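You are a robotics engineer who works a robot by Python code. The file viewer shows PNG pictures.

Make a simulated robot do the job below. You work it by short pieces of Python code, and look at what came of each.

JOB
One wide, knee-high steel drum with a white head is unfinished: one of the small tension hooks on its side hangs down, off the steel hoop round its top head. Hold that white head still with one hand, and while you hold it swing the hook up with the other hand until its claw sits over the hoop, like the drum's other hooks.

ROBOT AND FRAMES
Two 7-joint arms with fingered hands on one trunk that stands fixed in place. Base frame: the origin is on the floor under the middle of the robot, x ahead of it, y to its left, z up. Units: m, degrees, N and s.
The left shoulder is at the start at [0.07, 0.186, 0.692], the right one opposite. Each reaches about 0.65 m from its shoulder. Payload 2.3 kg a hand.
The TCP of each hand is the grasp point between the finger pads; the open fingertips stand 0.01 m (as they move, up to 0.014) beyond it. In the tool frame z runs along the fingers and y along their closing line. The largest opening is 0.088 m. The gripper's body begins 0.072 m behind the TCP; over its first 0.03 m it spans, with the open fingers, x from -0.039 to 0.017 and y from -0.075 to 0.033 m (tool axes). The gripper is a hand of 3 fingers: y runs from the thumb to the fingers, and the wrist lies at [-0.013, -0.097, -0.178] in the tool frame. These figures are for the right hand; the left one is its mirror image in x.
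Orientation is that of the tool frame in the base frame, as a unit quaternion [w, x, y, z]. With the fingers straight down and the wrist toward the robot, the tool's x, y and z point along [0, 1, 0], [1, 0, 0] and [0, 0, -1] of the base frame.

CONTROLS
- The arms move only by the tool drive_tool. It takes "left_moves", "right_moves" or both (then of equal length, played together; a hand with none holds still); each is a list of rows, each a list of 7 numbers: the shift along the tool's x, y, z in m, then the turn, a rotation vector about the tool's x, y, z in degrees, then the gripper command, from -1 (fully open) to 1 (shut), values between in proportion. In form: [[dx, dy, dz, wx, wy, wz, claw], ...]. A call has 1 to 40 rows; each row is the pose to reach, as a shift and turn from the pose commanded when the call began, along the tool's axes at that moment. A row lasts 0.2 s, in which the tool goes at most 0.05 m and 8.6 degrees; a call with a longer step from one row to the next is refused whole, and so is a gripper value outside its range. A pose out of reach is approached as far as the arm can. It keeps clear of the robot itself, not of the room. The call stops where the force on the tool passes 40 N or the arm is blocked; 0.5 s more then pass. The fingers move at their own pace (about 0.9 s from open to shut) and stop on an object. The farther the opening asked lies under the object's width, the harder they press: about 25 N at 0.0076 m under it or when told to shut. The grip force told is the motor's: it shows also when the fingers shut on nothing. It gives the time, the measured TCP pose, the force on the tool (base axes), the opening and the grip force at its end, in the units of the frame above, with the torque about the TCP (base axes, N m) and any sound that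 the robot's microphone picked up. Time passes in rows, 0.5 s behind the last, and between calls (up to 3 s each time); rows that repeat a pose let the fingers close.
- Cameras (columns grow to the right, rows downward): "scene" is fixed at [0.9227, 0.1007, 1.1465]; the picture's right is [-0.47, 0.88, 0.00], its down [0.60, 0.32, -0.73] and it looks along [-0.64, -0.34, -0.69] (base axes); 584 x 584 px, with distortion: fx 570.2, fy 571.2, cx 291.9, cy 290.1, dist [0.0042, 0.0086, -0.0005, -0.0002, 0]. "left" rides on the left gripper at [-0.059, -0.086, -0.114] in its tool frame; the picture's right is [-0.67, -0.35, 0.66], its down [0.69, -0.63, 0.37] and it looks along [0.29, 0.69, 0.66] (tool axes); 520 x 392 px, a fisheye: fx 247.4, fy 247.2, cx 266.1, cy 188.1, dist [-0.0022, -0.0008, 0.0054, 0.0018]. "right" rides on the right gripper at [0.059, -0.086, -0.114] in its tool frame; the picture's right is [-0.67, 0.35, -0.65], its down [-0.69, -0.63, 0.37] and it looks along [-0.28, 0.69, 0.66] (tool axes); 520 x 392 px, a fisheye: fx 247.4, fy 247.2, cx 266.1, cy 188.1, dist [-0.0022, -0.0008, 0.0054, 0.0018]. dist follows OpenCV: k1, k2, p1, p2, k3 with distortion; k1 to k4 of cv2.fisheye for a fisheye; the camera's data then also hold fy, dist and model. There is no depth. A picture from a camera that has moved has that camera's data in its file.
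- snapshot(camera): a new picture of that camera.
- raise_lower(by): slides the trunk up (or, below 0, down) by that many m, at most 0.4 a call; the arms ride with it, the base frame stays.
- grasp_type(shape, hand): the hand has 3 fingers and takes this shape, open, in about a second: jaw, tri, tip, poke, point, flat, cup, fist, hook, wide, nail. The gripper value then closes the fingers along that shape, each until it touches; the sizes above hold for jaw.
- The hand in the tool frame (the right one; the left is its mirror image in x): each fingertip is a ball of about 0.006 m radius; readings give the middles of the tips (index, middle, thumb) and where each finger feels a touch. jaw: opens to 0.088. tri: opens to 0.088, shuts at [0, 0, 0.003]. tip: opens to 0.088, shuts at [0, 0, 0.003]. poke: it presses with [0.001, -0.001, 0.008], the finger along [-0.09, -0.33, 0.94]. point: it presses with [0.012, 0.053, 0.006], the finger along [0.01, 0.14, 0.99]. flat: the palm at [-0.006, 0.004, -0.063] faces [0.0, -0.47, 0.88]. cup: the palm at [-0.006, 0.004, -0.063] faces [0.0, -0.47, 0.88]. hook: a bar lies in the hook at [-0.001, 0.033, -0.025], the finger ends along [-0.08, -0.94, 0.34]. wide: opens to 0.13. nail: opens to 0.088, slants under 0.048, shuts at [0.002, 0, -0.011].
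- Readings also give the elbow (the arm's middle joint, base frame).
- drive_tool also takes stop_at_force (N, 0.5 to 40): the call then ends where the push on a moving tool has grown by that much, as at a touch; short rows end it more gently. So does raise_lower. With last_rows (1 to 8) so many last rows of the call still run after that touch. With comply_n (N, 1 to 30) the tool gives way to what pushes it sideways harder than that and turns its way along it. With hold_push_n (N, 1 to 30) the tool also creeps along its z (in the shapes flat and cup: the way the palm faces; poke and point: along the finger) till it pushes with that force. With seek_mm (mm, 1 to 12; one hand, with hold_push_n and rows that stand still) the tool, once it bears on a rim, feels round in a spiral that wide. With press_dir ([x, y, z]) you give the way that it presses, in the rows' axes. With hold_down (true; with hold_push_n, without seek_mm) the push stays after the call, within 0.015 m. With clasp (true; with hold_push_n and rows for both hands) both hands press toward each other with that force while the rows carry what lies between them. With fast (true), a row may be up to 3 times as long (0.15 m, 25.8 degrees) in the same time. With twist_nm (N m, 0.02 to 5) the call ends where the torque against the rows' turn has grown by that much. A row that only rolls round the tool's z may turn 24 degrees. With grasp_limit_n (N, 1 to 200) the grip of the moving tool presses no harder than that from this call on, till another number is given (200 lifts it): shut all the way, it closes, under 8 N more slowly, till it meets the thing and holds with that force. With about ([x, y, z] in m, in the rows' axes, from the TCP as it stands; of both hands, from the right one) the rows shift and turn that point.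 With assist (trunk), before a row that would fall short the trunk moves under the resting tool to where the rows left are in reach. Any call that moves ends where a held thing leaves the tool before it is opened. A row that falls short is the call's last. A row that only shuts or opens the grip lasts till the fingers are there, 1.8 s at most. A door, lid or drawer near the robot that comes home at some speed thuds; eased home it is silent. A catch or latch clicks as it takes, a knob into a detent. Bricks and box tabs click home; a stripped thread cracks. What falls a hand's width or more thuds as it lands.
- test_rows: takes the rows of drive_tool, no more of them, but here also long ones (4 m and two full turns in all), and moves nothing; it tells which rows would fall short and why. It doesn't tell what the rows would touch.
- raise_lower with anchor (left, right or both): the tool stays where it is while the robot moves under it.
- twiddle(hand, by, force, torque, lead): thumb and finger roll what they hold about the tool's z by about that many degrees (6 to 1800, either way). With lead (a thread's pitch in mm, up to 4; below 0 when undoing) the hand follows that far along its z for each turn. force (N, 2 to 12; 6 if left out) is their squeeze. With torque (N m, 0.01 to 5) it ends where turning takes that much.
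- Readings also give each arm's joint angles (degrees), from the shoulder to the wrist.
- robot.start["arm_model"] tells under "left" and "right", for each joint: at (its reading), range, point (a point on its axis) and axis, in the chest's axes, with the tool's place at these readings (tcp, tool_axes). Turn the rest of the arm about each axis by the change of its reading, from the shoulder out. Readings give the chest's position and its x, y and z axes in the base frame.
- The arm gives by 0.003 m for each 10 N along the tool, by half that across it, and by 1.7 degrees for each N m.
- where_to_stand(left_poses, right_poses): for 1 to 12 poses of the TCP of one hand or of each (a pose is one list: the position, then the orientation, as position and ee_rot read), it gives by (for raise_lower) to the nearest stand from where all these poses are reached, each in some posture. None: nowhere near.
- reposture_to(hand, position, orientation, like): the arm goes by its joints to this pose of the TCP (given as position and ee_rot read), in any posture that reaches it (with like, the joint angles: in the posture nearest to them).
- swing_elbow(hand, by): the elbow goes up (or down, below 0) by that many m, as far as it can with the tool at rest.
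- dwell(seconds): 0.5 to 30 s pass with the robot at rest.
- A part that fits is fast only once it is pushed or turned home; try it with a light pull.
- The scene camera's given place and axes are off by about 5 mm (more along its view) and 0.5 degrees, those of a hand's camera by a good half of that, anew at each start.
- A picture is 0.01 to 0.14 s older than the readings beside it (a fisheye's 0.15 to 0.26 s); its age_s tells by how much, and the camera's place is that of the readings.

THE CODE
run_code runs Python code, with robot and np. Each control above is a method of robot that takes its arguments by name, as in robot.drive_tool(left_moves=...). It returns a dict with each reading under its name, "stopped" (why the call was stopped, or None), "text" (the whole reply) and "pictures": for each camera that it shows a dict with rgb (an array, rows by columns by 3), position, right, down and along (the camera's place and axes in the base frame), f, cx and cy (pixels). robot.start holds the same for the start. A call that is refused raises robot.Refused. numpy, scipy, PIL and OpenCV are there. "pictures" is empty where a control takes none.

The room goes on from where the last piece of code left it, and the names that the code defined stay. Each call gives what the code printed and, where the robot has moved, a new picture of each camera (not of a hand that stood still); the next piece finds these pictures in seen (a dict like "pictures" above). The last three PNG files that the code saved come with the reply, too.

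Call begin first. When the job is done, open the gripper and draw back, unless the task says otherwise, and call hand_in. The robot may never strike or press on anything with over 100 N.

Request:
begin()

```text
The code runs in /workdir/runs/start0.
t: 0.0
left_position: [0.3562, -0.0022, 0.5822]
left_ee_rot: [0.0, 0.707, 0.707, 0.0]
left_force: [0.0, -0.3, -0.4]
left_wrist_torque: [0.01, 0.01, 0.04]
left_width: 0.0874
left_gripper_force: 0.0
left_shape: jaw
left_fingertips: [[-0.0048, 0.0489, 0.0028], [0.0095, 0.0504, 0.0033], [0.0002, -0.05, 0.0021]]
left_joint angles: [142.6, 6.2, 60.4, 118.3, 91.4, 58.4, -72.4]
left_elbow: [0.2157, 0.1948, 0.8677]
right_position: [0.3072, -0.2938, 0.6205]
right_ee_rot: [0.0, 0.708, 0.707, 0.0]
right_force: [-0.1, 0.1, -1.1]
right_wrist_torque: [0.03, 0.0, 0.02]
right_width: 0.0875
right_gripper_force: 0.1
right_shape: jaw
right_fingertips: [[0.0048, 0.0498, 0.0018], [-0.0089, 0.0504, 0.003], [-0.0006, -0.0499, 0.0009]]
right_joint angles: [169.2, -14.5, -51.7, 134.9, -108.4, 46.3, 81.4]
right_elbow: [0.1293, -0.1435, 0.9104]
trunk travel left (down, up): [-0.25, 0.59]
chest position: [-0.0002, -0.0011, 0.6922]
chest axes: [[1.0, -0.0002, -0.001], [0.0002, 1.0, 0.0011], [0.001, -0.0011, 1.0]]
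at 0 s; pictures: scene, right, left
```

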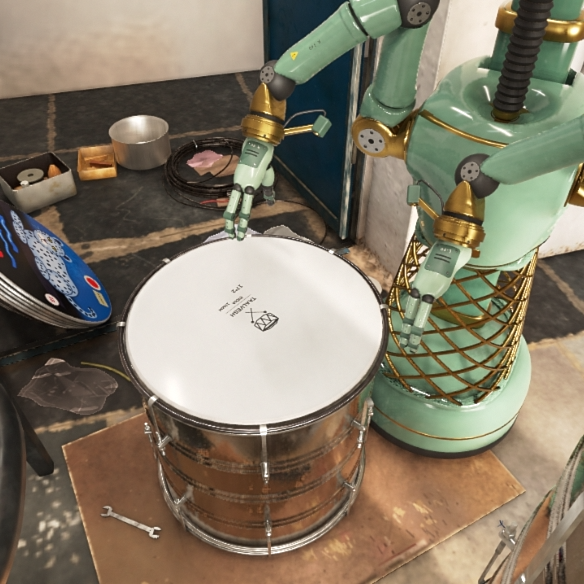

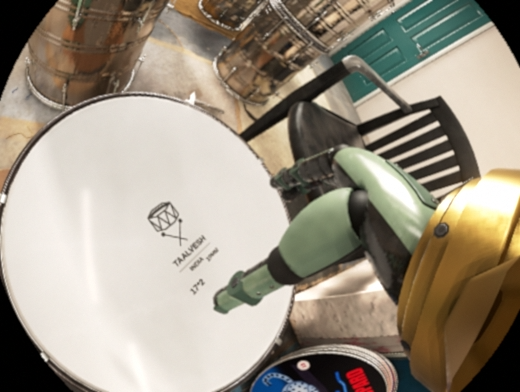

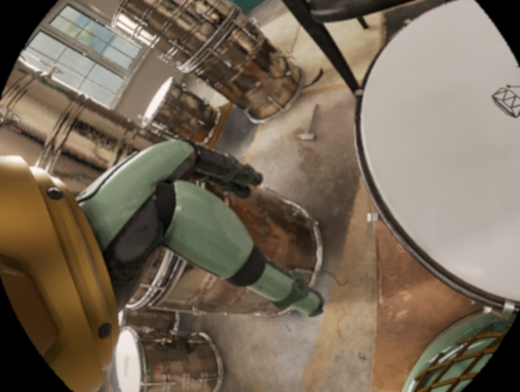

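```python
from PIL import Image
import cv2
print(robot.start.keys())
P=robot.start['pictures']
for k,v in P.items():
    print(k,{a:(b if a!='rgb' else b.shape) for a,b in v.items()})
def save(p,name,box=None,s=3):
    im=Image.fromarray(np.array(p['rgb']).astype(np.uint8))
    if box: im=im.crop(box)
    im=im.resize((int(im.width*s),int(im.height*s)),Image.LANCZOS); im.save(name)
save(P['scene'],'a.png',(100,210,420,570),3)
save(P['left'],'b.png',None,2.3)
save(P['right'],'c.png',None,2.3)
print(robot.start['arm_model'])
```

```text
dict_keys(['stopped', 'text', 't', 'left_position', 'left_ee_rot', 'left_force', 'left_wrist_torque', 'left_width', 'left_gripper_force', 'left_shape', 'left_fingertips', 'left_joint angles', 'left_elbow', 'right_position', 'right_ee_rot', 'right_force', 'right_wrist_torque', 'right_width', 'right_gripper_force', 'right_shape', 'right_fingertips', 'right_joint angles', 'right_elbow', 'trunk travel left (down, up)', 'chest position', 'chest axes', 'pictures', 'arm_model'])
scene {'position': array([0.9227, 0.1007, 1.1465]), 'right': array([-0.4723,  0.8814,  0.    ]), 'down': array([ 0.6049,  0.3241, -0.7273]), 'along': array([-0.6411, -0.3435, -0.6863]), 'f': 570.2, 'cx': 291.9, 'cy': 290.1, 'fy': 571.2, 'dist': array([ 0.0042,  0.0086, -0.0005, -0.0002,  0.    ]), 'model': 'radial', 'age_s': 0.027, 'rgb': (584, 584, 3)}
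right {'position': array([ 0.2202, -0.2351,  0.7325]), 'right': array([ 0.3484, -0.6708,  0.6548]), 'down': array([-0.6305, -0.6846, -0.3658]), 'along': array([ 0.6936, -0.2855, -0.6614]), 'f': 247.4, 'cx': 266.1, 'cy': 188.1, 'fy': 247.2, 'dist': array([-0.0022, -0.0008,  0.0054,  0.0018]), 'model': 'fisheye', 'age_s': 0.205, 'rgb': (392, 520, 3)}
left {'position': array([ 0.2693, -0.0611,  0.6964]), 'right': array([-0.3472, -0.6701, -0.656 ]), 'down': array([-0.6298,  0.685 , -0.3663]), 'along': array([ 0.6948,  0.2859, -0.6599]), 'f': 247.4, 'cx': 266.1, 'cy': 188.1, 'fy': 247.2, 'dist': array([-0.0022, -0.0008,  0.0054,  0.0018]), 'model': 'fisheye', 'age_s': 0.182, 'rgb': (392, 520, 3)}
{'left': {'at': [142.61, 6.22, 60.39, 118.28, 91.43, 58.43, -72.41], 'range': [[-66.0, 170.0], [-23.0, 147.0], [-147.0, 147.0], [2.0, 144.0], [-164.0, 164.0], [-115.0, 115.0], [-172.0, 172.0]], 'point': [[0.0693, 0.133, -0.0007], [0.0693, 0.1867, -0.0007], [0.1107, 0.1942, 0.0535], [0.2176, 0.1918, 0.1749], [0.2423, 0.1296, 0.1499], [0.2581, 0.0128, 0.0678], [0.2913, 0.0128, 0.0239]], 'axis': [[0.0, -1.0, 0.0011], [-0.7951, 0.0007, 0.6065], [-0.603, -0.1092, -0.7903], [0.6588, 0.4905, -0.5704], [-0.1105, 0.8131, 0.5716], [0.7604, -0.3012, 0.5754], [-0.6031, 0.0013, 0.7976]], 'slides': [False, False, False, False, False, False, False], 'tcp': [0.3553, -0.0001, -0.1099], 'tool_axes': [[-0.0001, 1.0, -0.0017], [1.0, 0.0001, 0.0017], [0.0017, -0.0017, -1.0]]}, 'right': {'at': [169.16, -14.55, -51.7, 134.94, -108.38, 46.27, 81.36], 'range': [[-66.0, 170.0], [-23.0, 147.0], [-147.0, 147.0], [2.0, 144.0], [-164.0, 164.0], [-115.0, 115.0], [-172.0, 172.0]], 'point': [[0.0693, -0.1314, -0.0004], [0.0693, -0.1852, -0.0003], [0.0818, -0.1679, 0.0649], [0.1257, -0.145, 0.219], [0.1614, -0.2016,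 0.1941], [0.2086, -0.3044, 0.1057], [0.2418, -0.3045, 0.0618]], 'axis': [[0.0, -1.0, 0.0011], [0.9823, -0.0002, -0.1872], [0.1812, 0.2522, 0.9506], [0.7418, 0.5996, -0.3005], [0.3291, -0.7158, -0.6159], [0.7885, -0.1506, 0.5964], [0.603, -0.0022, -0.7978]], 'slides': [False, False, False, False, False, False, False], 'tcp': [0.3058, -0.2921, -0.072], 'tool_axes': [[0.0016, 1.0, -0.0015], [1.0, -0.0016, 0.0015], [0.0014, -0.0015, -1.0]]}}
at 0 s; pictures: a.png, b.png, c.png
```

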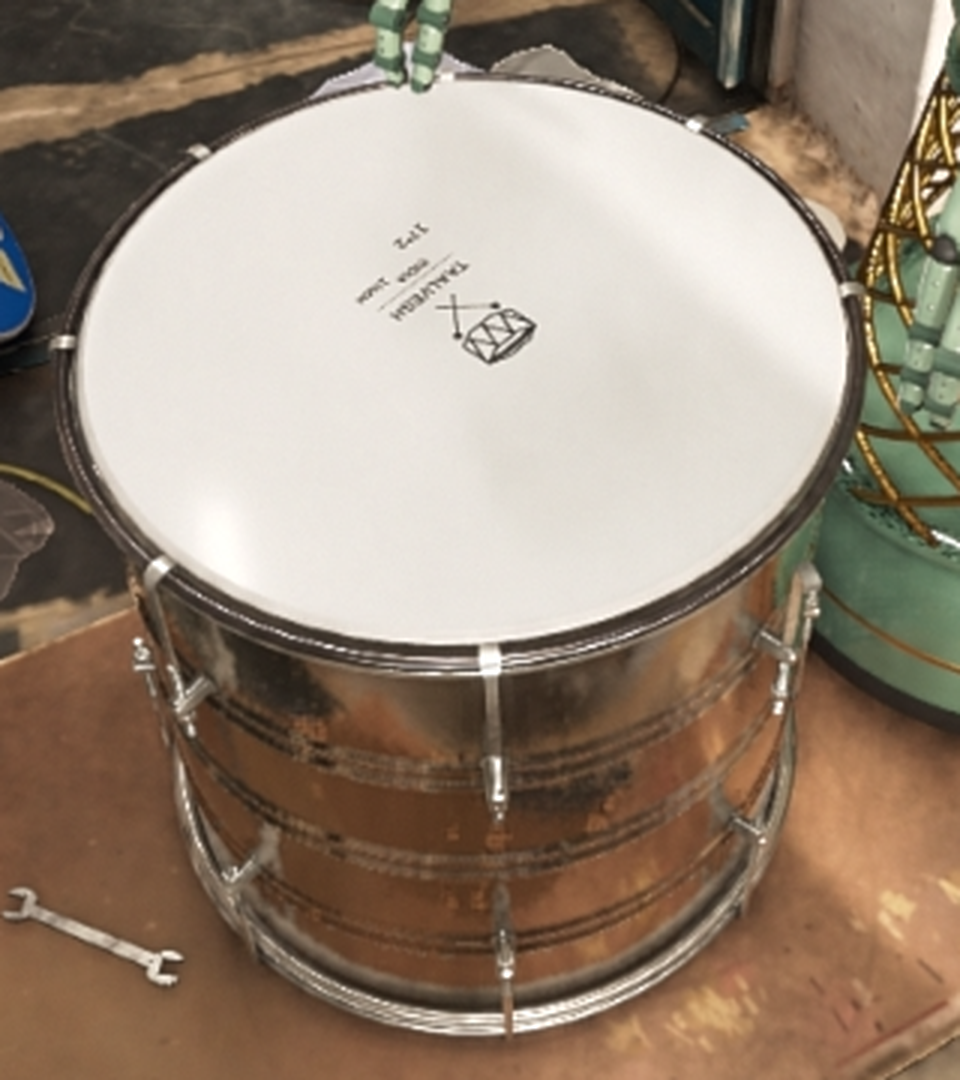

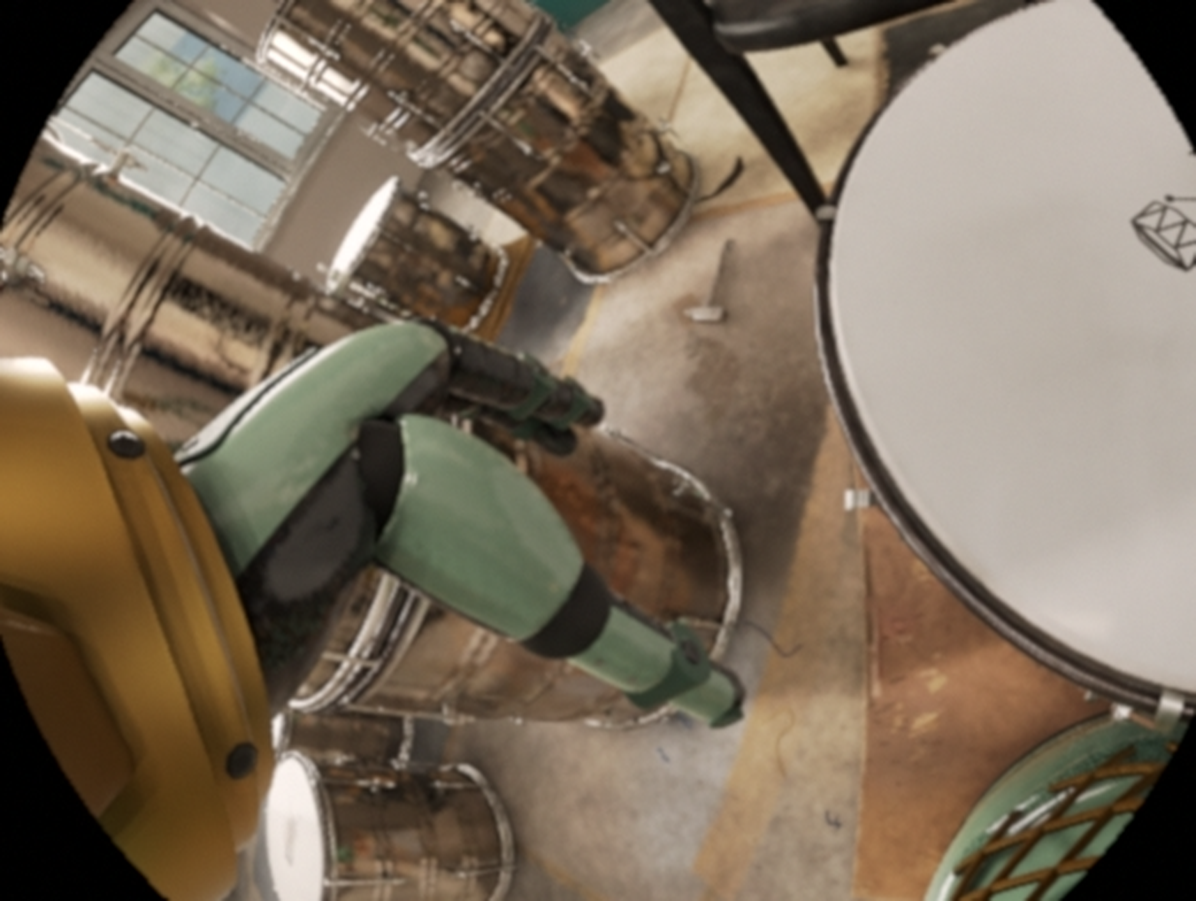

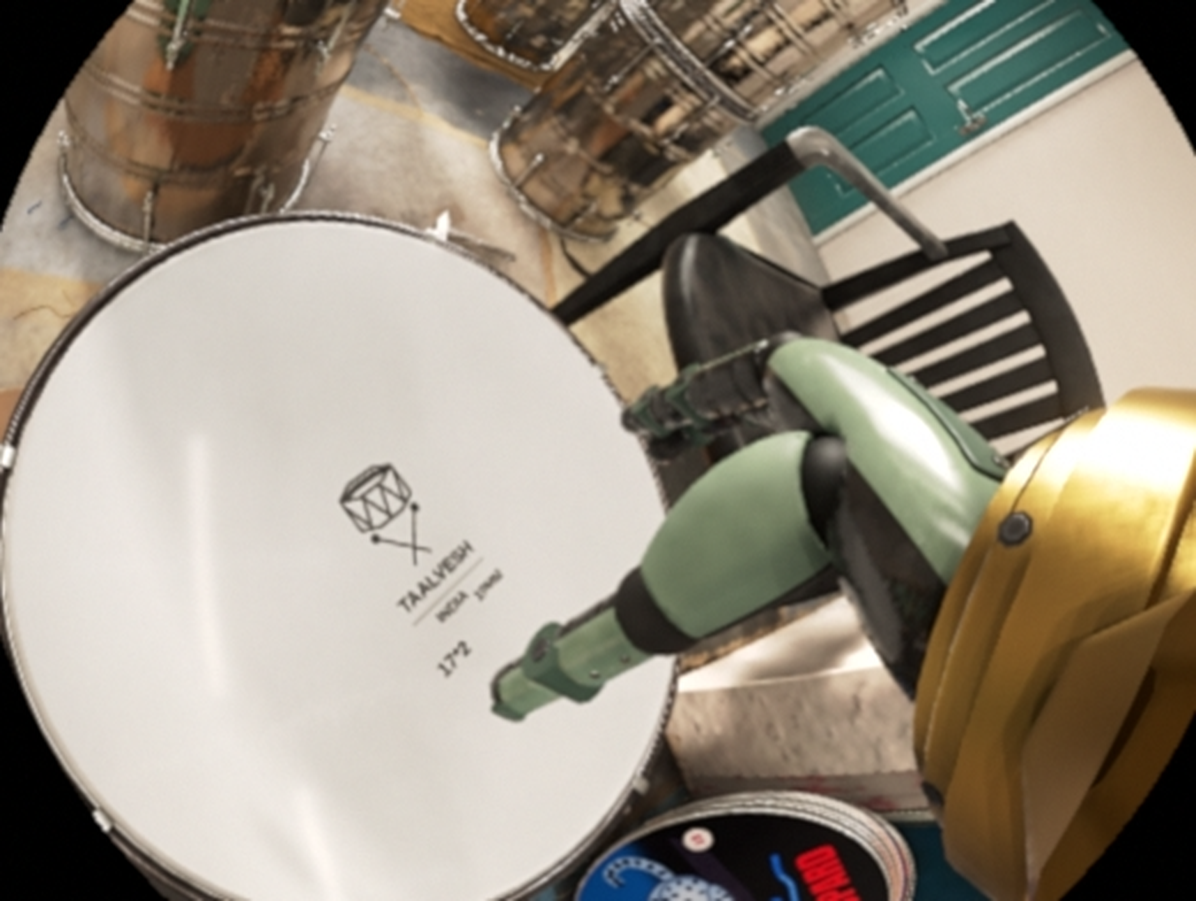

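```python
from scipy.spatial.transform import Rotation as Rot
from scipy.optimize import least_squares
np.set_printoptions(precision=4,suppress=True)
def camR(p): return np.array([p['right'],p['down'],p['along']])
def K(p): return np.array([[p['f'],0,p['cx']],[0,p['fy'],p['cy']],[0,0,1.]])
def proj(p,X):
    X=np.atleast_2d(X).astype(float); c=(X-p['position'])@camR(p).T
    if p['model']=='fisheye':
        r=np.hypot(c[:,0],c[:,1]); th=np.arctan2(r,c[:,2]); k=p['dist']
        td=th*(1+k[0]*th**2+k[1]*th**4+k[2]*th**6+k[3]*th**8)
        return np.stack([p['f']*td*c[:,0]/r+p['cx'],p['fy']*td*c[:,1]/r+p['cy']],1)
    return cv2.projectPoints(c,np.zeros(3),np.zeros(3),K(p),np.array(p['dist']))[0].reshape(-1,2)
def ray(p,uv):
    u,v=uv
    if p['model']=='fisheye':
        x=(u-p['cx'])/p['f']; y=(v-p['cy'])/p['fy']; td=np.hypot(x,y); th=td;k=p['dist']
        for i in range(20): th=td/(1+k[0]*th**2+k[1]*th**4+k[2]*th**6+k[3]*th**8)
        c=np.array([np.sin(th)*x/td,np.sin(th)*y/td,np.cos(th)])
    else:
        n=cv2.undistortPoints(np.array([[[u,v]]],float),K(p),np.array(p['dist'])).ravel(); c=np.array([n[0],n[1],1]); c/=np.linalg.norm(c)
    return camR(p).T@c
def onz(p,uv,z):
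    d=ray(p,uv); return p['position']+d*(z-p['position'][2])/d[2]
def tri(obs):
    A=np.zeros((3,3));b=np.zeros(3)
    for p,uv in obs:
        d=ray(p,uv);M=np.eye(3)-np.outer(d,d);A+=M;b+=M@p['position']
    X=np.linalg.solve(A,b)
    return X,[np.round(proj(p,X)[0]-uv,1) for p,uv in obs]
S=lambda x,y:(100+(x+.5)/3-.5,210+(y+.5)/3-.5)
Hh=lambda x,y:((x+.5)/2.3-.5,(y+.5)/2.3-.5)
print('logo',tri([(P['scene'],S(457,336)),(P['right'],Hh(415,507))]),tri([(P['scene'],S(497,305)),(P['right'],Hh(376,539))]))
print('claw near',tri([(P['scene'],S(489,655)),(P['right'],Hh(440,233)),(P['left'],Hh(826,213))]))
print('claw rob',tri([(P['scene'],S(851,289)),(P['right'],Hh(7,457)),(P['left'],Hh(1170,708))]))
print('claw 3',tri([(P['scene'],S(696,126)),(P['right'],Hh(102,822))]))
print('loose',tri([(P['scene'],S(809,572)),(P['left'],Hh(856,499))]))
save(P['scene'],'a.png',(330,370,400,510),8)
save(P['left'],'b.png',(340,180,420,260),10)
save(P['scene'],'c.png',(130,380,290,520),7)
```

```text
logo (array([ 0.3664, -0.2752,  0.4431]), [array([-0.5, -0.2]), array([-0.6, -0.2])]) (array([ 0.3352, -0.2679,  0.4438]), [array([-0.9, -0.2]), array([-1.2, -0.4])])
claw near (array([ 0.5392, -0.1558,  0.4428]), [array([-2.1, -0.4]), array([-2.1, -0.4]), array([-0.3, -0.6])])
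claw rob (array([ 0.2208, -0.0954,  0.437 ]), [array([-1.4, -0. ]), array([-4. ,  0.9]), array([-2.3, -2.9])])
claw 3 (array([ 0.1306, -0.2387,  0.4387]), [array([-1.3,  0.2]), array([-2.3, -0.3])])
loose (array([ 0.3991, -0.0429,  0.411 ]), [array([-0.1, -0. ]), array([-0. ,  0.1])])
at 0 s; pictures: a.png, b.png, c.png
```

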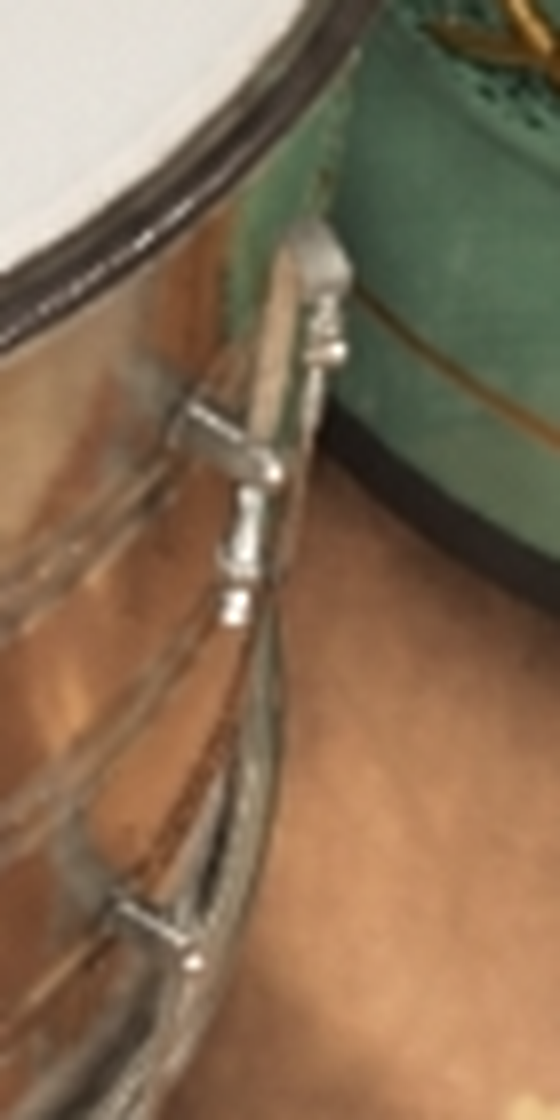

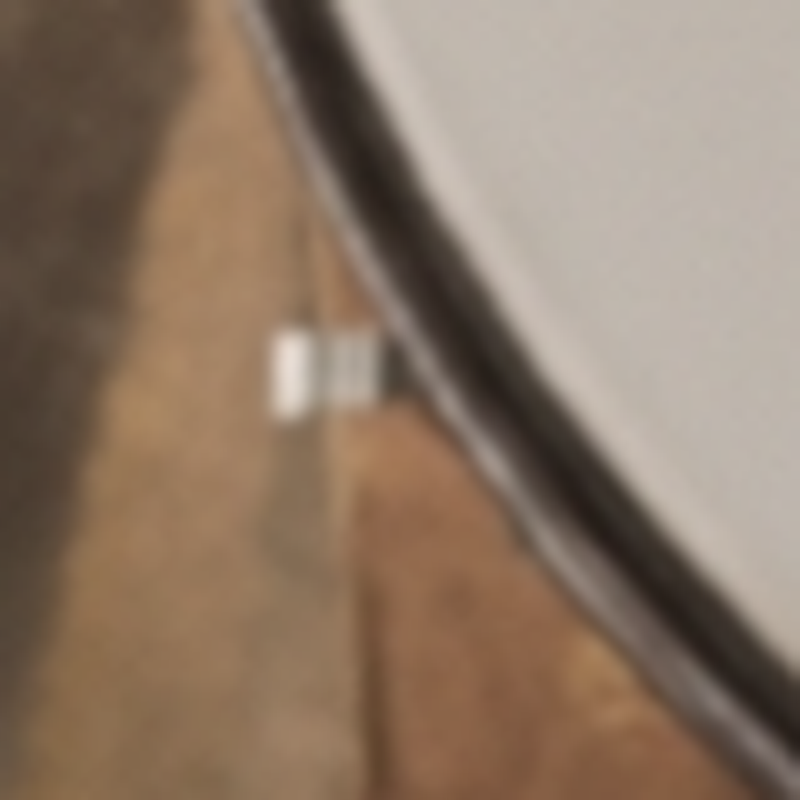

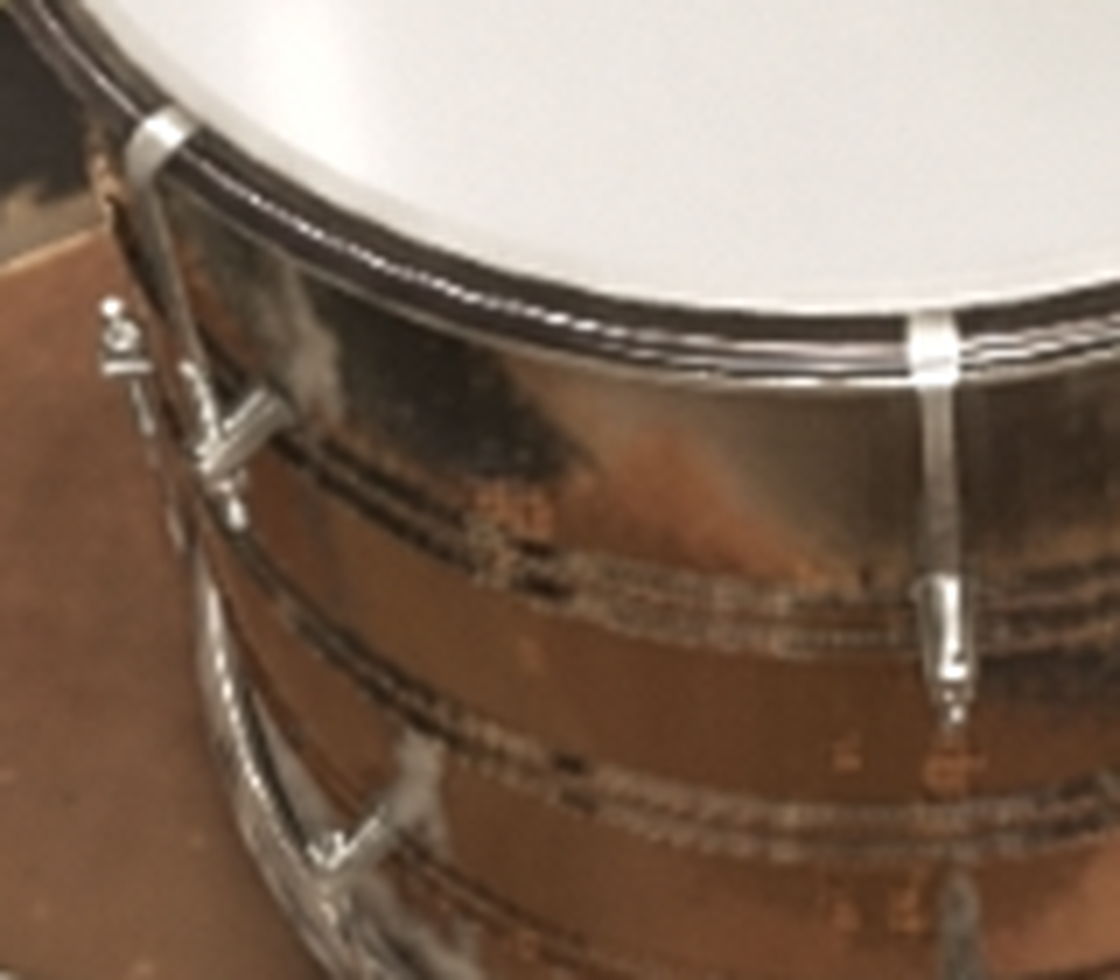

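```python
cl=[(489,655),(157,570),(63,342),(198,152),(448,78),(696,126),(851,289)]
pts=np.array([onz(P['scene'],S(*c),0.440) for c in cl]);print(pts)
f=least_squares(lambda q:np.hypot(pts[:,0]-q[0],pts[:,1]-q[1])-q[2],[.35,-.28,.22]);print(f.x,f.fun)
C=f.x[:2]
print(np.degrees(np.arctan2(pts[:,1]-C[1],pts[:,0]-C[0])))
L=np.array([0.3991,-0.0429]);print(np.linalg.norm(L-C),np.degrees(np.arctan2(*(L-C)[::-1])))
```

```text
[[ 0.5367 -0.1538  0.44  ]
 [ 0.5726 -0.3249  0.44  ]
 [ 0.4733 -0.4701  0.44  ]
 [ 0.3037 -0.5045  0.44  ]
 [ 0.1633 -0.4039  0.44  ]
 [ 0.1304 -0.2361  0.44  ]
 [ 0.2228 -0.0924  0.44  ]]
[ 0.3508 -0.2809  0.226 ] [-0.0008  0.     -0.0007  0.0025 -0.0017 -0.0011  0.0019]
[  34.3684  -11.232   -57.0925 -101.8954 -146.7411  168.5085  124.198 ]
0.24284000999748187 78.53735756112307
at 0 s; pictures: none, as the robot has not moved
```

```python
def q2R(q): return Rot.from_quat([q[1],q[2],q[3],q[0]]).as_matrix()
def R2q(R):
    q=Rot.from_matrix(R).as_quat(); return [float(q[3]),float(q[0]),float(q[1]),float(q[2])]
last=robot.start
cmd={h:(np.array(last[h+'_position']),q2R(last[h+'_ee_rot'])) for h in('left','right')}
grip={'left':-1,'right':-1}
def mkrows(h,path,g=None,base=None,step=0.03,astep=7):
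    p0,R0=base if base else cmd[h]
    rows=[];pp,Rp=p0,R0
    for w in path:
        p,R=np.array(w[0],float),w[1]
        gg=w[2] if len(w)>2 else (grip[h] if g is None else g)
        rv=Rot.from_matrix(Rp.T@R).as_rotvec()
        n=max(1,int(np.ceil(max(np.linalg.norm(p-pp)/step,np.degrees(np.linalg.norm(rv))/astep)-1e-6)))
        for i in range(1,n+1):
            pi=pp+(p-pp)*i/n; Ri=Rp@Rot.from_rotvec(rv*i/n).as_matrix()
            rows.append([*map(float,R0.T@(pi-p0)),*map(float,np.degrees(Rot.from_matrix(R0.T@Ri).as_rotvec())),float(gg)])
        pp,Rp=p,R
    return rows
def show(r,hs=('left','right')):
    print('t',r.get('t'),'stopped',r['stopped'])
    for h in hs:
        if h+'_position' in r: print(h,r[h+'_position'],r[h+'_ee_rot'],'F',r[h+'_force'],'T',r[h+'_wrist_torque'],'w',r[h+'_width'],'gf',r[h+'_gripper_force'],'J',r[h+'_joint angles'],'el',r[h+'_elbow'])
def sync(r,h): cmd[h]=(np.array(r[h+'_position']),q2R(r[h+'_ee_rot']))
def go(h,path,g=None,step=0.03,astep=7,full=False,**kw):
    global last
    rows=mkrows(h,path,g,step=step,astep=astep)
    r=robot.drive_tool(**{h+'_moves':rows},**kw); last=r
    grip[h]=rows[-1][6]
    tgt=np.array(path[-1][0],float)
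    if r['stopped'] or kw.get('hold_push_n') or kw.get('comply_n') or np.linalg.norm(np.array(r[h+'_position'])-tgt)>0.006: sync(r,h)
    else: cmd[h]=(tgt,path[-1][1])
    if full: print(r['text'])
    else: show(r,(h,))
    return r
def test(h,path,**k):
    r=robot.test_rows(**{h+'_moves':mkrows(h,path,**k)}); print(r['text']); return r
Rd=np.array([[0,1,0],[1,0,0],[0,0,-1.]]).T
def Rz(a): return Rot.from_euler('z',a,degrees=True).as_matrix()
def cyl(r,a,z): return np.array([C[0]+r*np.cos(np.radians(a)),C[1]+r*np.sin(np.radians(a)),z])
for a in (34.3,79,124.2,-11.2):
    print(a,[ (proj(P['scene'],cyl(.235,a,z))[0]).round(1) for z in (.44,.41,.38,.35,.32,.29)])
test('left',[([0.36,0.08,0.55],Rz(-45)@Rd),([0.40,0.08,0.42],Rz(-90)@Rd)])
test('left',[([0.36,0.08,0.55],Rz(-30)@Rd),([0.36,0.06,0.38],Rz(-60)@Rd)])
```

```text
34.3 [array([263. , 433.9]), array([263.7, 445.3]), array([264.4, 456.2]), array([265. , 466.5]), array([265.6, 476.4]), array([266.2, 485.8])]
79 [array([367.5, 385.5]), array([365.7, 397.3]), array([364.1, 408.5]), array([362.5, 419.2]), array([361. , 429.4]), array([359.5, 439.2])]
124.2 [array([387.3, 305.7]), array([385.4, 317.6]), array([383.6, 329. ]), array([381.8, 340. ]), array([380.1, 350.5]), array([378.4, 360.7])]
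-11.2 [array([147.4, 403.6]), array([150.8, 415.2]), array([154.1, 426.3]), array([157.2, 436.9]), array([160.2, 447. ]), array([163. , 456.7])]
every row is in reach
left fingertips at the last pose, as now bent (base frame): [[0.395, 0.032, 0.418], [0.409, 0.031, 0.417], [0.4, 0.131, 0.419]]
every row is in reach
left fingertips at the last pose, as now bent (base frame): [[0.38, 0.016, 0.378], [0.393, 0.022, 0.377], [0.335, 0.105, 0.379]]
at 0 s; pictures: scene
```

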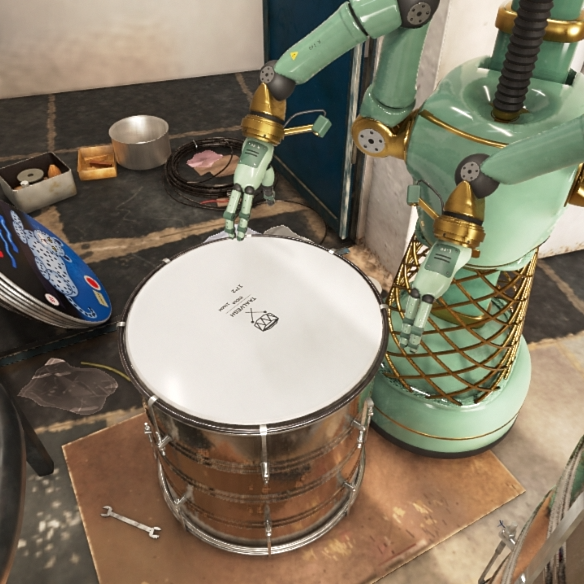

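```python
for uv in [(740,590),(720,510),(640,445),(690,700),(560,720)]:
    print(uv,onz(P['left'],Hh(*uv),0.02))
for uv in [(150,245),(65,170),(300,190)]:
    print(uv,onz(P['right'],Hh(*uv),0.02))
print(onz(P['scene'],(490,580),0.4),onz(P['scene'],(490,580),0.6))
```

```text
(740, 590) [0.5876 0.1793 0.02  ]
(720, 510) [0.7073 0.1422 0.02  ]
(640, 445) [0.9129 0.1981 0.02  ]
(690, 700) [0.4999 0.3234 0.02  ]
(560, 720) [0.5932 0.5622 0.02  ]
(150, 245) [0.5643 0.2141 0.02  ]
(65, 170) [0.5291 0.424  0.02  ]
(300, 190) [0.8399 0.1657 0.02  ]
[0.57   0.1901 0.4   ] [0.6645 0.1661 0.6   ]
at 0 s; pictures: none, as the robot has not moved
```

```python
r=go('left',[([0.35,0.07,0.56],Rz(-30)@Rd),([0.35,0.06,0.40],Rz(-60)@Rd)],step=0.025)
V1=robot.snapshot(camera='left')['pictures']['left']
print(proj(V1,[cyl(.226,79,.44),cyl(.243,79,.411),cyl(.235,79,.36)]))
save(V1,'a.png',None,2.3)
```

```text
t 2.9 stopped None
left [0.3483, 0.0602, 0.4022] [-0.001, 0.966, 0.259, -0.001] F [0.4, 0.2, -0.5] T [0.0, 0.01, 0.04] w 0.0874 gf 0.0 J [105.2, 32.3, 39.0, 117.4, 32.2, 17.7, -113.8] el [0.2683, 0.2958, 0.7272]
[[206.9992  99.8354]
 [225.9051 130.76  ]
 [263.9938 148.6348]]
at 3 s; pictures: scene, left, a.png
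```

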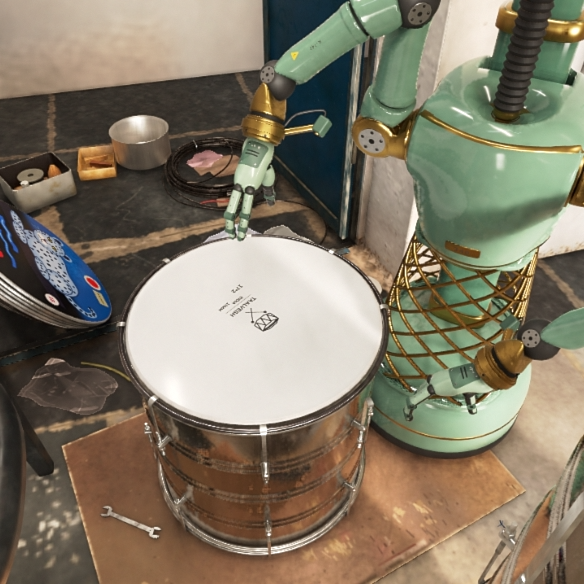

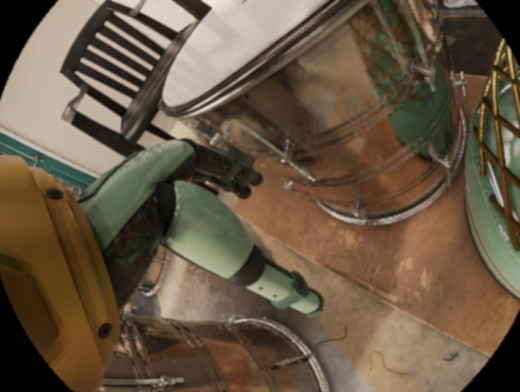

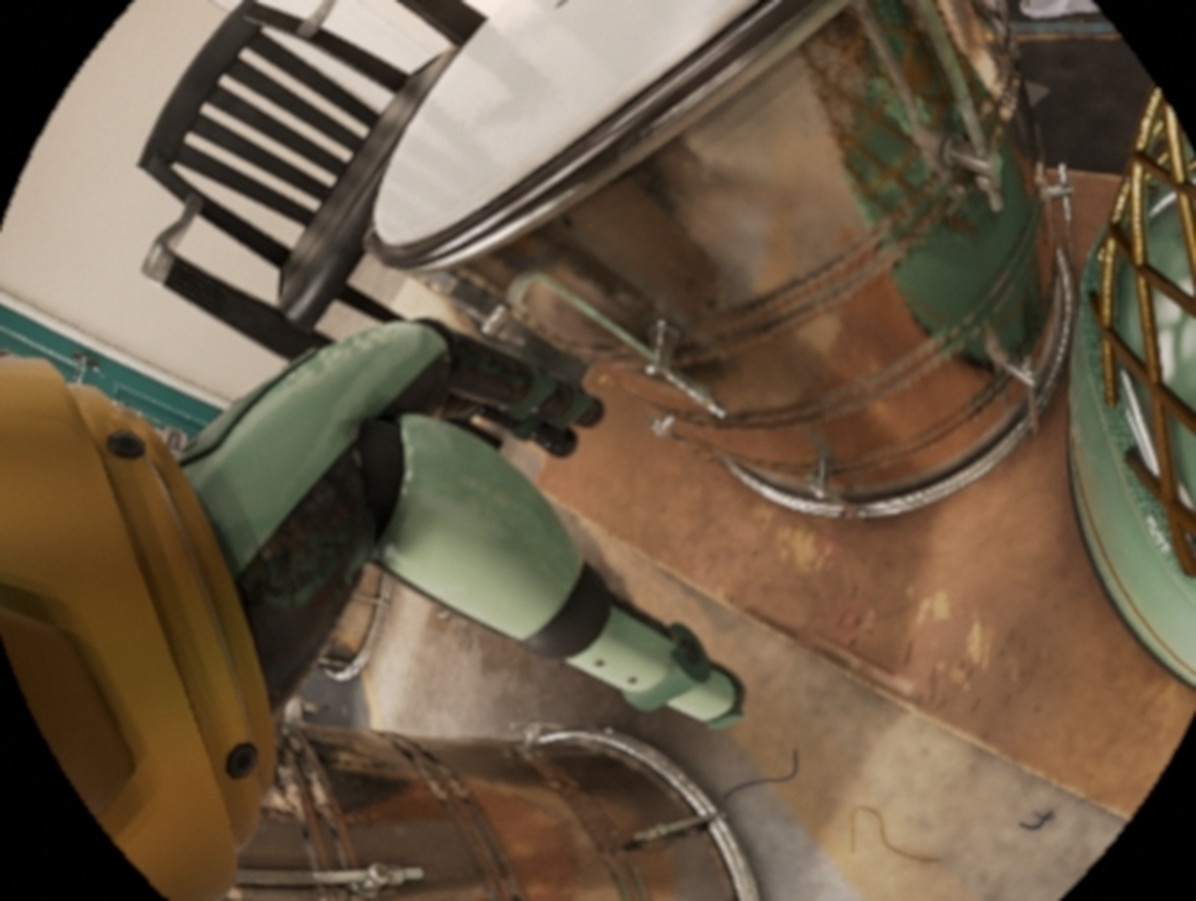

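```python
save(V1,'a.png',(200,90,340,200),8)
save(seen['scene'],'b.png',(335,380,395,460),12)
```

```text
at 3 s; pictures: a.png, b.png
```

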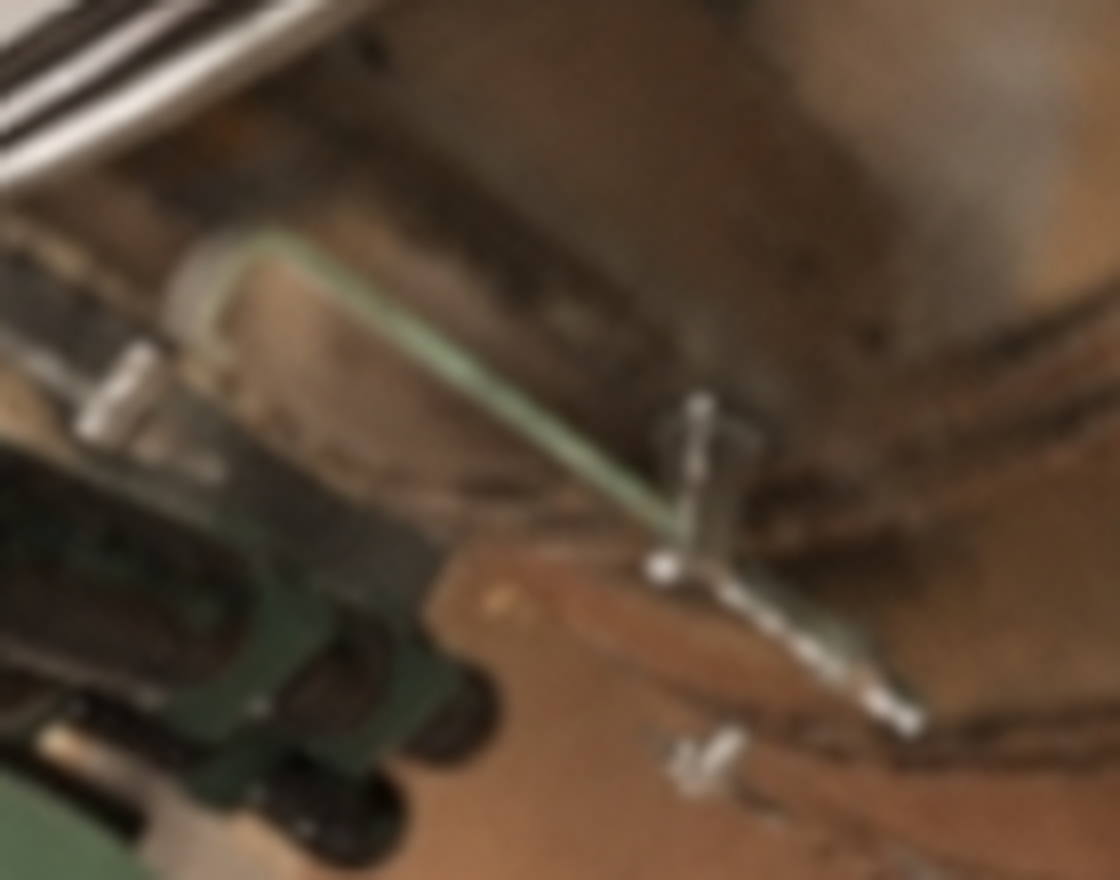

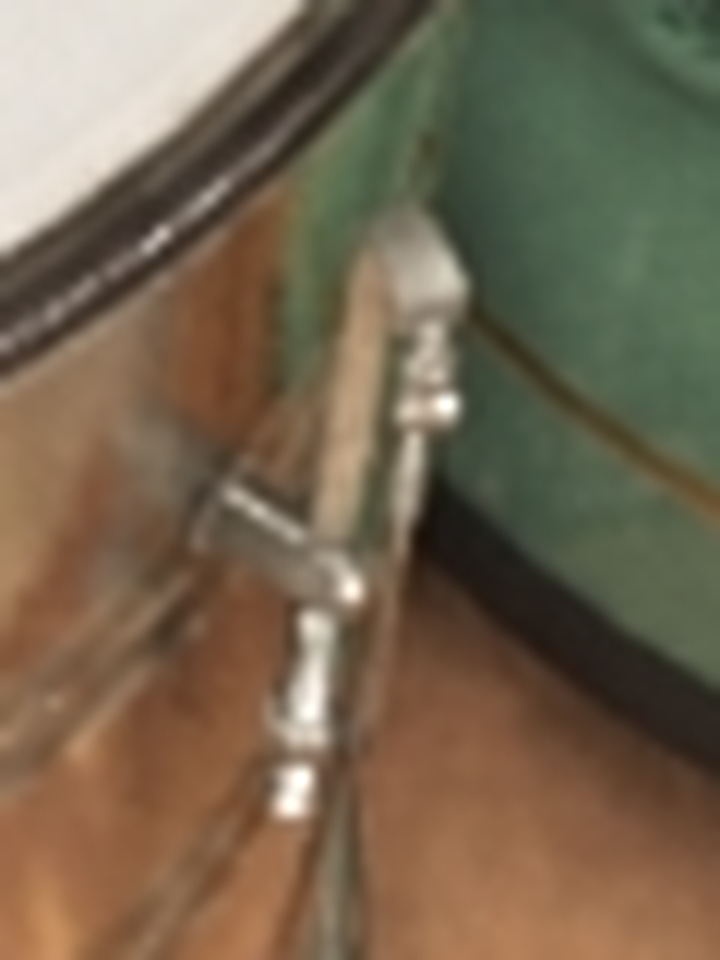

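```python
Sc=seen['scene']
A=lambda x,y:(200+(x+.5)/8-.5,90+(y+.5)/8-.5)
B=lambda x,y:(335+(x+.5)/12-.5,380+(y+.5)/12-.5)
def tocyl(X): return np.array([np.hypot(X[0]-C[0],X[1]-C[1]),np.degrees(np.arctan2(X[1]-C[1],X[0]-C[0])),X[2]])
for n,a,b in [('rod top',(275,245),(380,235)),('claw tip',(200,345),(435,310)),('lug tip',(670,570),(345,585)),('lug base',(710,425),(215,510)),('rod in lug',(695,545),(325,570)),('rod end',(915,722),(290,805)),('nut',(830,655),(300,720))]:
    X,e=tri([(V1,A(*a)),(Sc,B(*b))]);print(n,X,tocyl(X),e)
```

```text
rod top [ 0.3931 -0.0518  0.4062] [ 0.2329 79.5517  0.4062] [array([-0.1,  3.6]), array([-1., -2.])]
claw tip [ 0.4022 -0.0405  0.408 ] [ 0.2459 77.931   0.408 ] [array([-0.1,  3.4]), array([-1. , -1.9])]
lug tip [ 0.3951 -0.0485  0.3276] [ 0.2365 79.2217  0.3276] [array([-0.1,  2.2]), array([-0.9, -1.3])]
lug base [ 0.3895 -0.0712  0.3252] [ 0.2132 79.55    0.3252] [array([-0.2,  3.5]), array([-1.3, -2.2])]
rod in lug [ 0.3924 -0.0526  0.3252] [ 0.232  79.6809  0.3252] [array([-0.1,  2.5]), array([-1. , -1.5])]
rod end [ 0.3928 -0.0521  0.2639] [ 0.2326 79.6164  0.2639] [array([-0. ,  1.5]), array([-0.7, -0.9])]
nut [ 0.3936 -0.0527  0.2883] [ 0.2322 79.3861  0.2883] [array([-0.1,  2.1]), array([-1. , -1.3])]
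at 3 s; pictures: none, as the robot has not moved
```

```python
camT=np.array([-0.059,-0.086,-0.114])
camAx=q2R(robot.start['left_ee_rot']).T@camR(P['left']).T  # cam axes in tool
print(camAx.T)
HK=np.array([0.393,-0.052,0.0])
def Rt(yaw,tilt=0,roll=0):
    # fingers down, closing line y along yaw; tilt>0 swings the fingertips forward along y
    return Rz(yaw)@Rot.from_euler('y',-tilt,degrees=True).as_matrix()@Rot.from_euler('x',roll,degrees=True).as_matrix()@Rd
def fakecam(p,R):
    c=dict(V1); ax=(R@camAx).T; c.update(position=np.array(p)+R@camT,right=ax[0],down=ax[1],along=ax[2]); return c
def handpts(p,R,w=0.05):
    loc=np.array([[0,w,0.003],[0,-w,0.003],[0,0.06,-0.05],[0,-0.075,-0.09],[0.013,-0.097,-0.178],camT])
    return np.array(p)+loc@R.T
for p,R in [([0.39,0.035,0.35],Rt(-25,10)),([0.40,0.03,0.38],Rt(-30,20)),([0.40,0.03,0.36],Rt(-20,25))]:
    c=fakecam(p,R);print(c['position'],proj(c,[HK+[0,0,z] for z in(.44,.41,.325,.265)]).round())
    print(np.array([tocyl(x) for x in handpts(p,R)]))
    test('left',[(p,R)])
```

```text
[[-0.6701 -0.3472  0.656 ]
 [ 0.685  -0.6298  0.3663]
 [ 0.2859  0.6948  0.6599]]
[0.2704 0.0257 0.4473] [[238.  24.]
 [276.  58.]
 [355. 141.]
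 [386. 180.]]
[[  0.3067  74.0526   0.3557]
 [  0.3365  90.8505   0.3384]
 [  0.3066  73.9337   0.4097]
 [  0.3562  96.7628   0.4256]
 [  0.3875 100.3984   0.5085]
 [  0.317  104.7077   0.4473]]
every row is in reach
left fingertips at the last pose, as now bent (base frame): [[0.432, 0.011, 0.357], [0.439, 0.023, 0.356], [0.345, 0.057, 0.34]]
[0.2667 0.0388 0.4577] [[279.  68.]
 [312. 101.]
 [382. 177.]
 [411. 215.]]
[[  0.3009  72.4489   0.3943]
 [  0.334   88.3945   0.3601]
 [  0.3029  74.0617   0.4475]
 [  0.3636  96.0839   0.4389]
 [  0.4054 100.8066   0.5141]
 [  0.3306 104.7371   0.4577]]
every row is in reach
left fingertips at the last pose, as now bent (base frame): [[0.438, 0.004, 0.395], [0.446, 0.015, 0.395], [0.359, 0.055, 0.362]]
[0.2613 0.0177 0.427 ] [[264.  42.]
 [302.  76.]
 [386. 168.]
 [420. 214.]]
[[  0.3093  72.5121   0.3784]
 [  0.3261  88.6348   0.3362]
 [  0.3101  74.9742   0.4307]
 [  0.3508  98.2696   0.4099]
 [  0.3918 104.7409   0.4803]
 [  0.3117 106.6918   0.427 ]]
every row is in reach
left fingertips at the last pose, as now bent (base frame): [[0.441, 0.011, 0.379], [0.447, 0.024, 0.379], [0.358, 0.047, 0.338]]
at 3 s; pictures: scene
```

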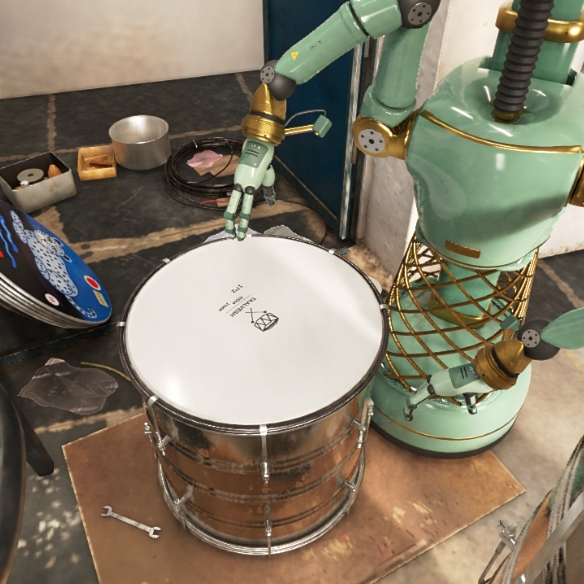

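```python
r=go('left',[([0.40,0.04,0.37],Rt(-20,25)),([0.435,0.012,0.355],Rt(-20,25))],step=0.02)
robot.dwell(seconds=0.5)
V2=robot.snapshot(camera='left')['pictures']['left']
print(V2['position'],proj(V2,[HK+[0,0,z] for z in(.44,.41,.325,.265)]).round())
save(V2,'a.png',(200,0,520,300),3.5)
```

```text
t 5.4 stopped None
left [0.4349, 0.0128, 0.3555] [0.178, 0.8, 0.56, 0.123] F [0.2, 0.7, 0.9] T [-0.01, 0.0, 0.0] w 0.0874 gf 0.0 J [58.0, 26.2, 73.1, 98.5, -16.7, 57.7, -78.7] el [0.2481, 0.2686, 0.5721]
[0.2939 0.0013 0.4231] [[252.  31.]
 [303.  75.]
 [404. 190.]
 [439. 240.]]
at 6 s; pictures: scene, left, a.png
```

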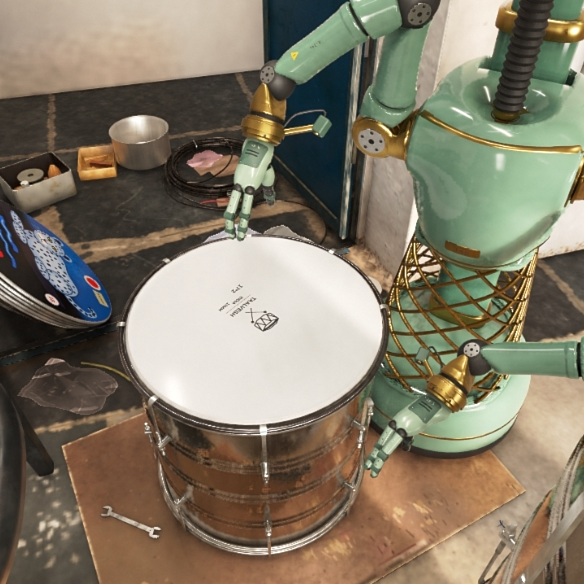

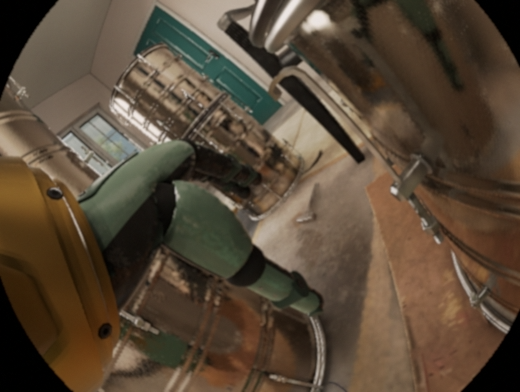

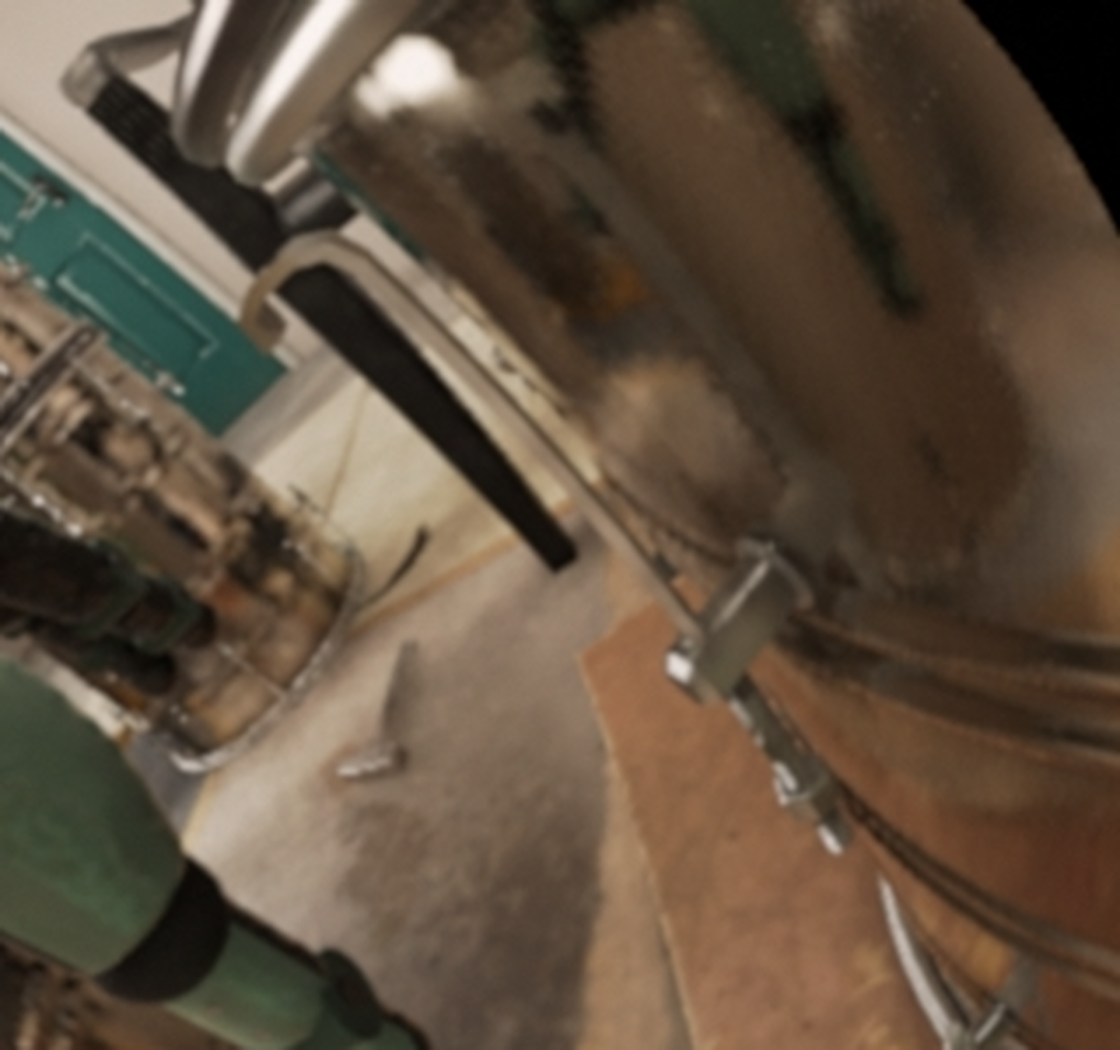

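```python
def rect(p,a=79.5,r0=0.19,r1=0.28,z0=0.25,z1=0.47,s=5000,name=None,toff=0):
    rr=np.arange(r0,r1,1/s);zz=np.arange(z1,z0,-1/s)
    RR,ZZ=np.meshgrid(rr,zz)
    ca,sa=np.cos(np.radians(a)),np.sin(np.radians(a))
    X=np.stack([C[0]+RR*ca-toff*sa,C[1]+RR*sa+toff*ca,ZZ],-1).reshape(-1,3)
    uv=proj(p,X).reshape(*RR.shape,2).astype(np.float32)
    im=cv2.remap(np.array(p['rgb']).astype(np.uint8),uv[...,0],uv[...,1],cv2.INTER_CUBIC)
    im=(255*(im/255.)**0.75).astype(np.uint8)
    for r_ in np.arange(np.ceil(r0*100),r1*100)/100:
        x=int((r_-r0)*s);cv2.line(im,(x,0),(x,12),(0,255,255),1);cv2.putText(im,'%d'%round(r_*1000),(x-12,24),0,0.38,(0,255,255))
        for z_ in np.arange(np.ceil(z0*100),z1*100)/100: cv2.circle(im,(x,int((z1-z_)*s)),1,(0,255,255),-1)
    for z_ in np.arange(np.ceil(z0*100),z1*100)/100:
        y=int((z1-z_)*s);cv2.putText(im,'%d'%round(z_*1000),(2,y+4),0,0.38,(0,255,255))
    if name: Image.fromarray(im).save(name)
    return im
Image.fromarray(np.hstack([rect(V2),rect(V1),rect(Sc)])).save('a.png')
```

```text
at 6 s; pictures: a.png
```

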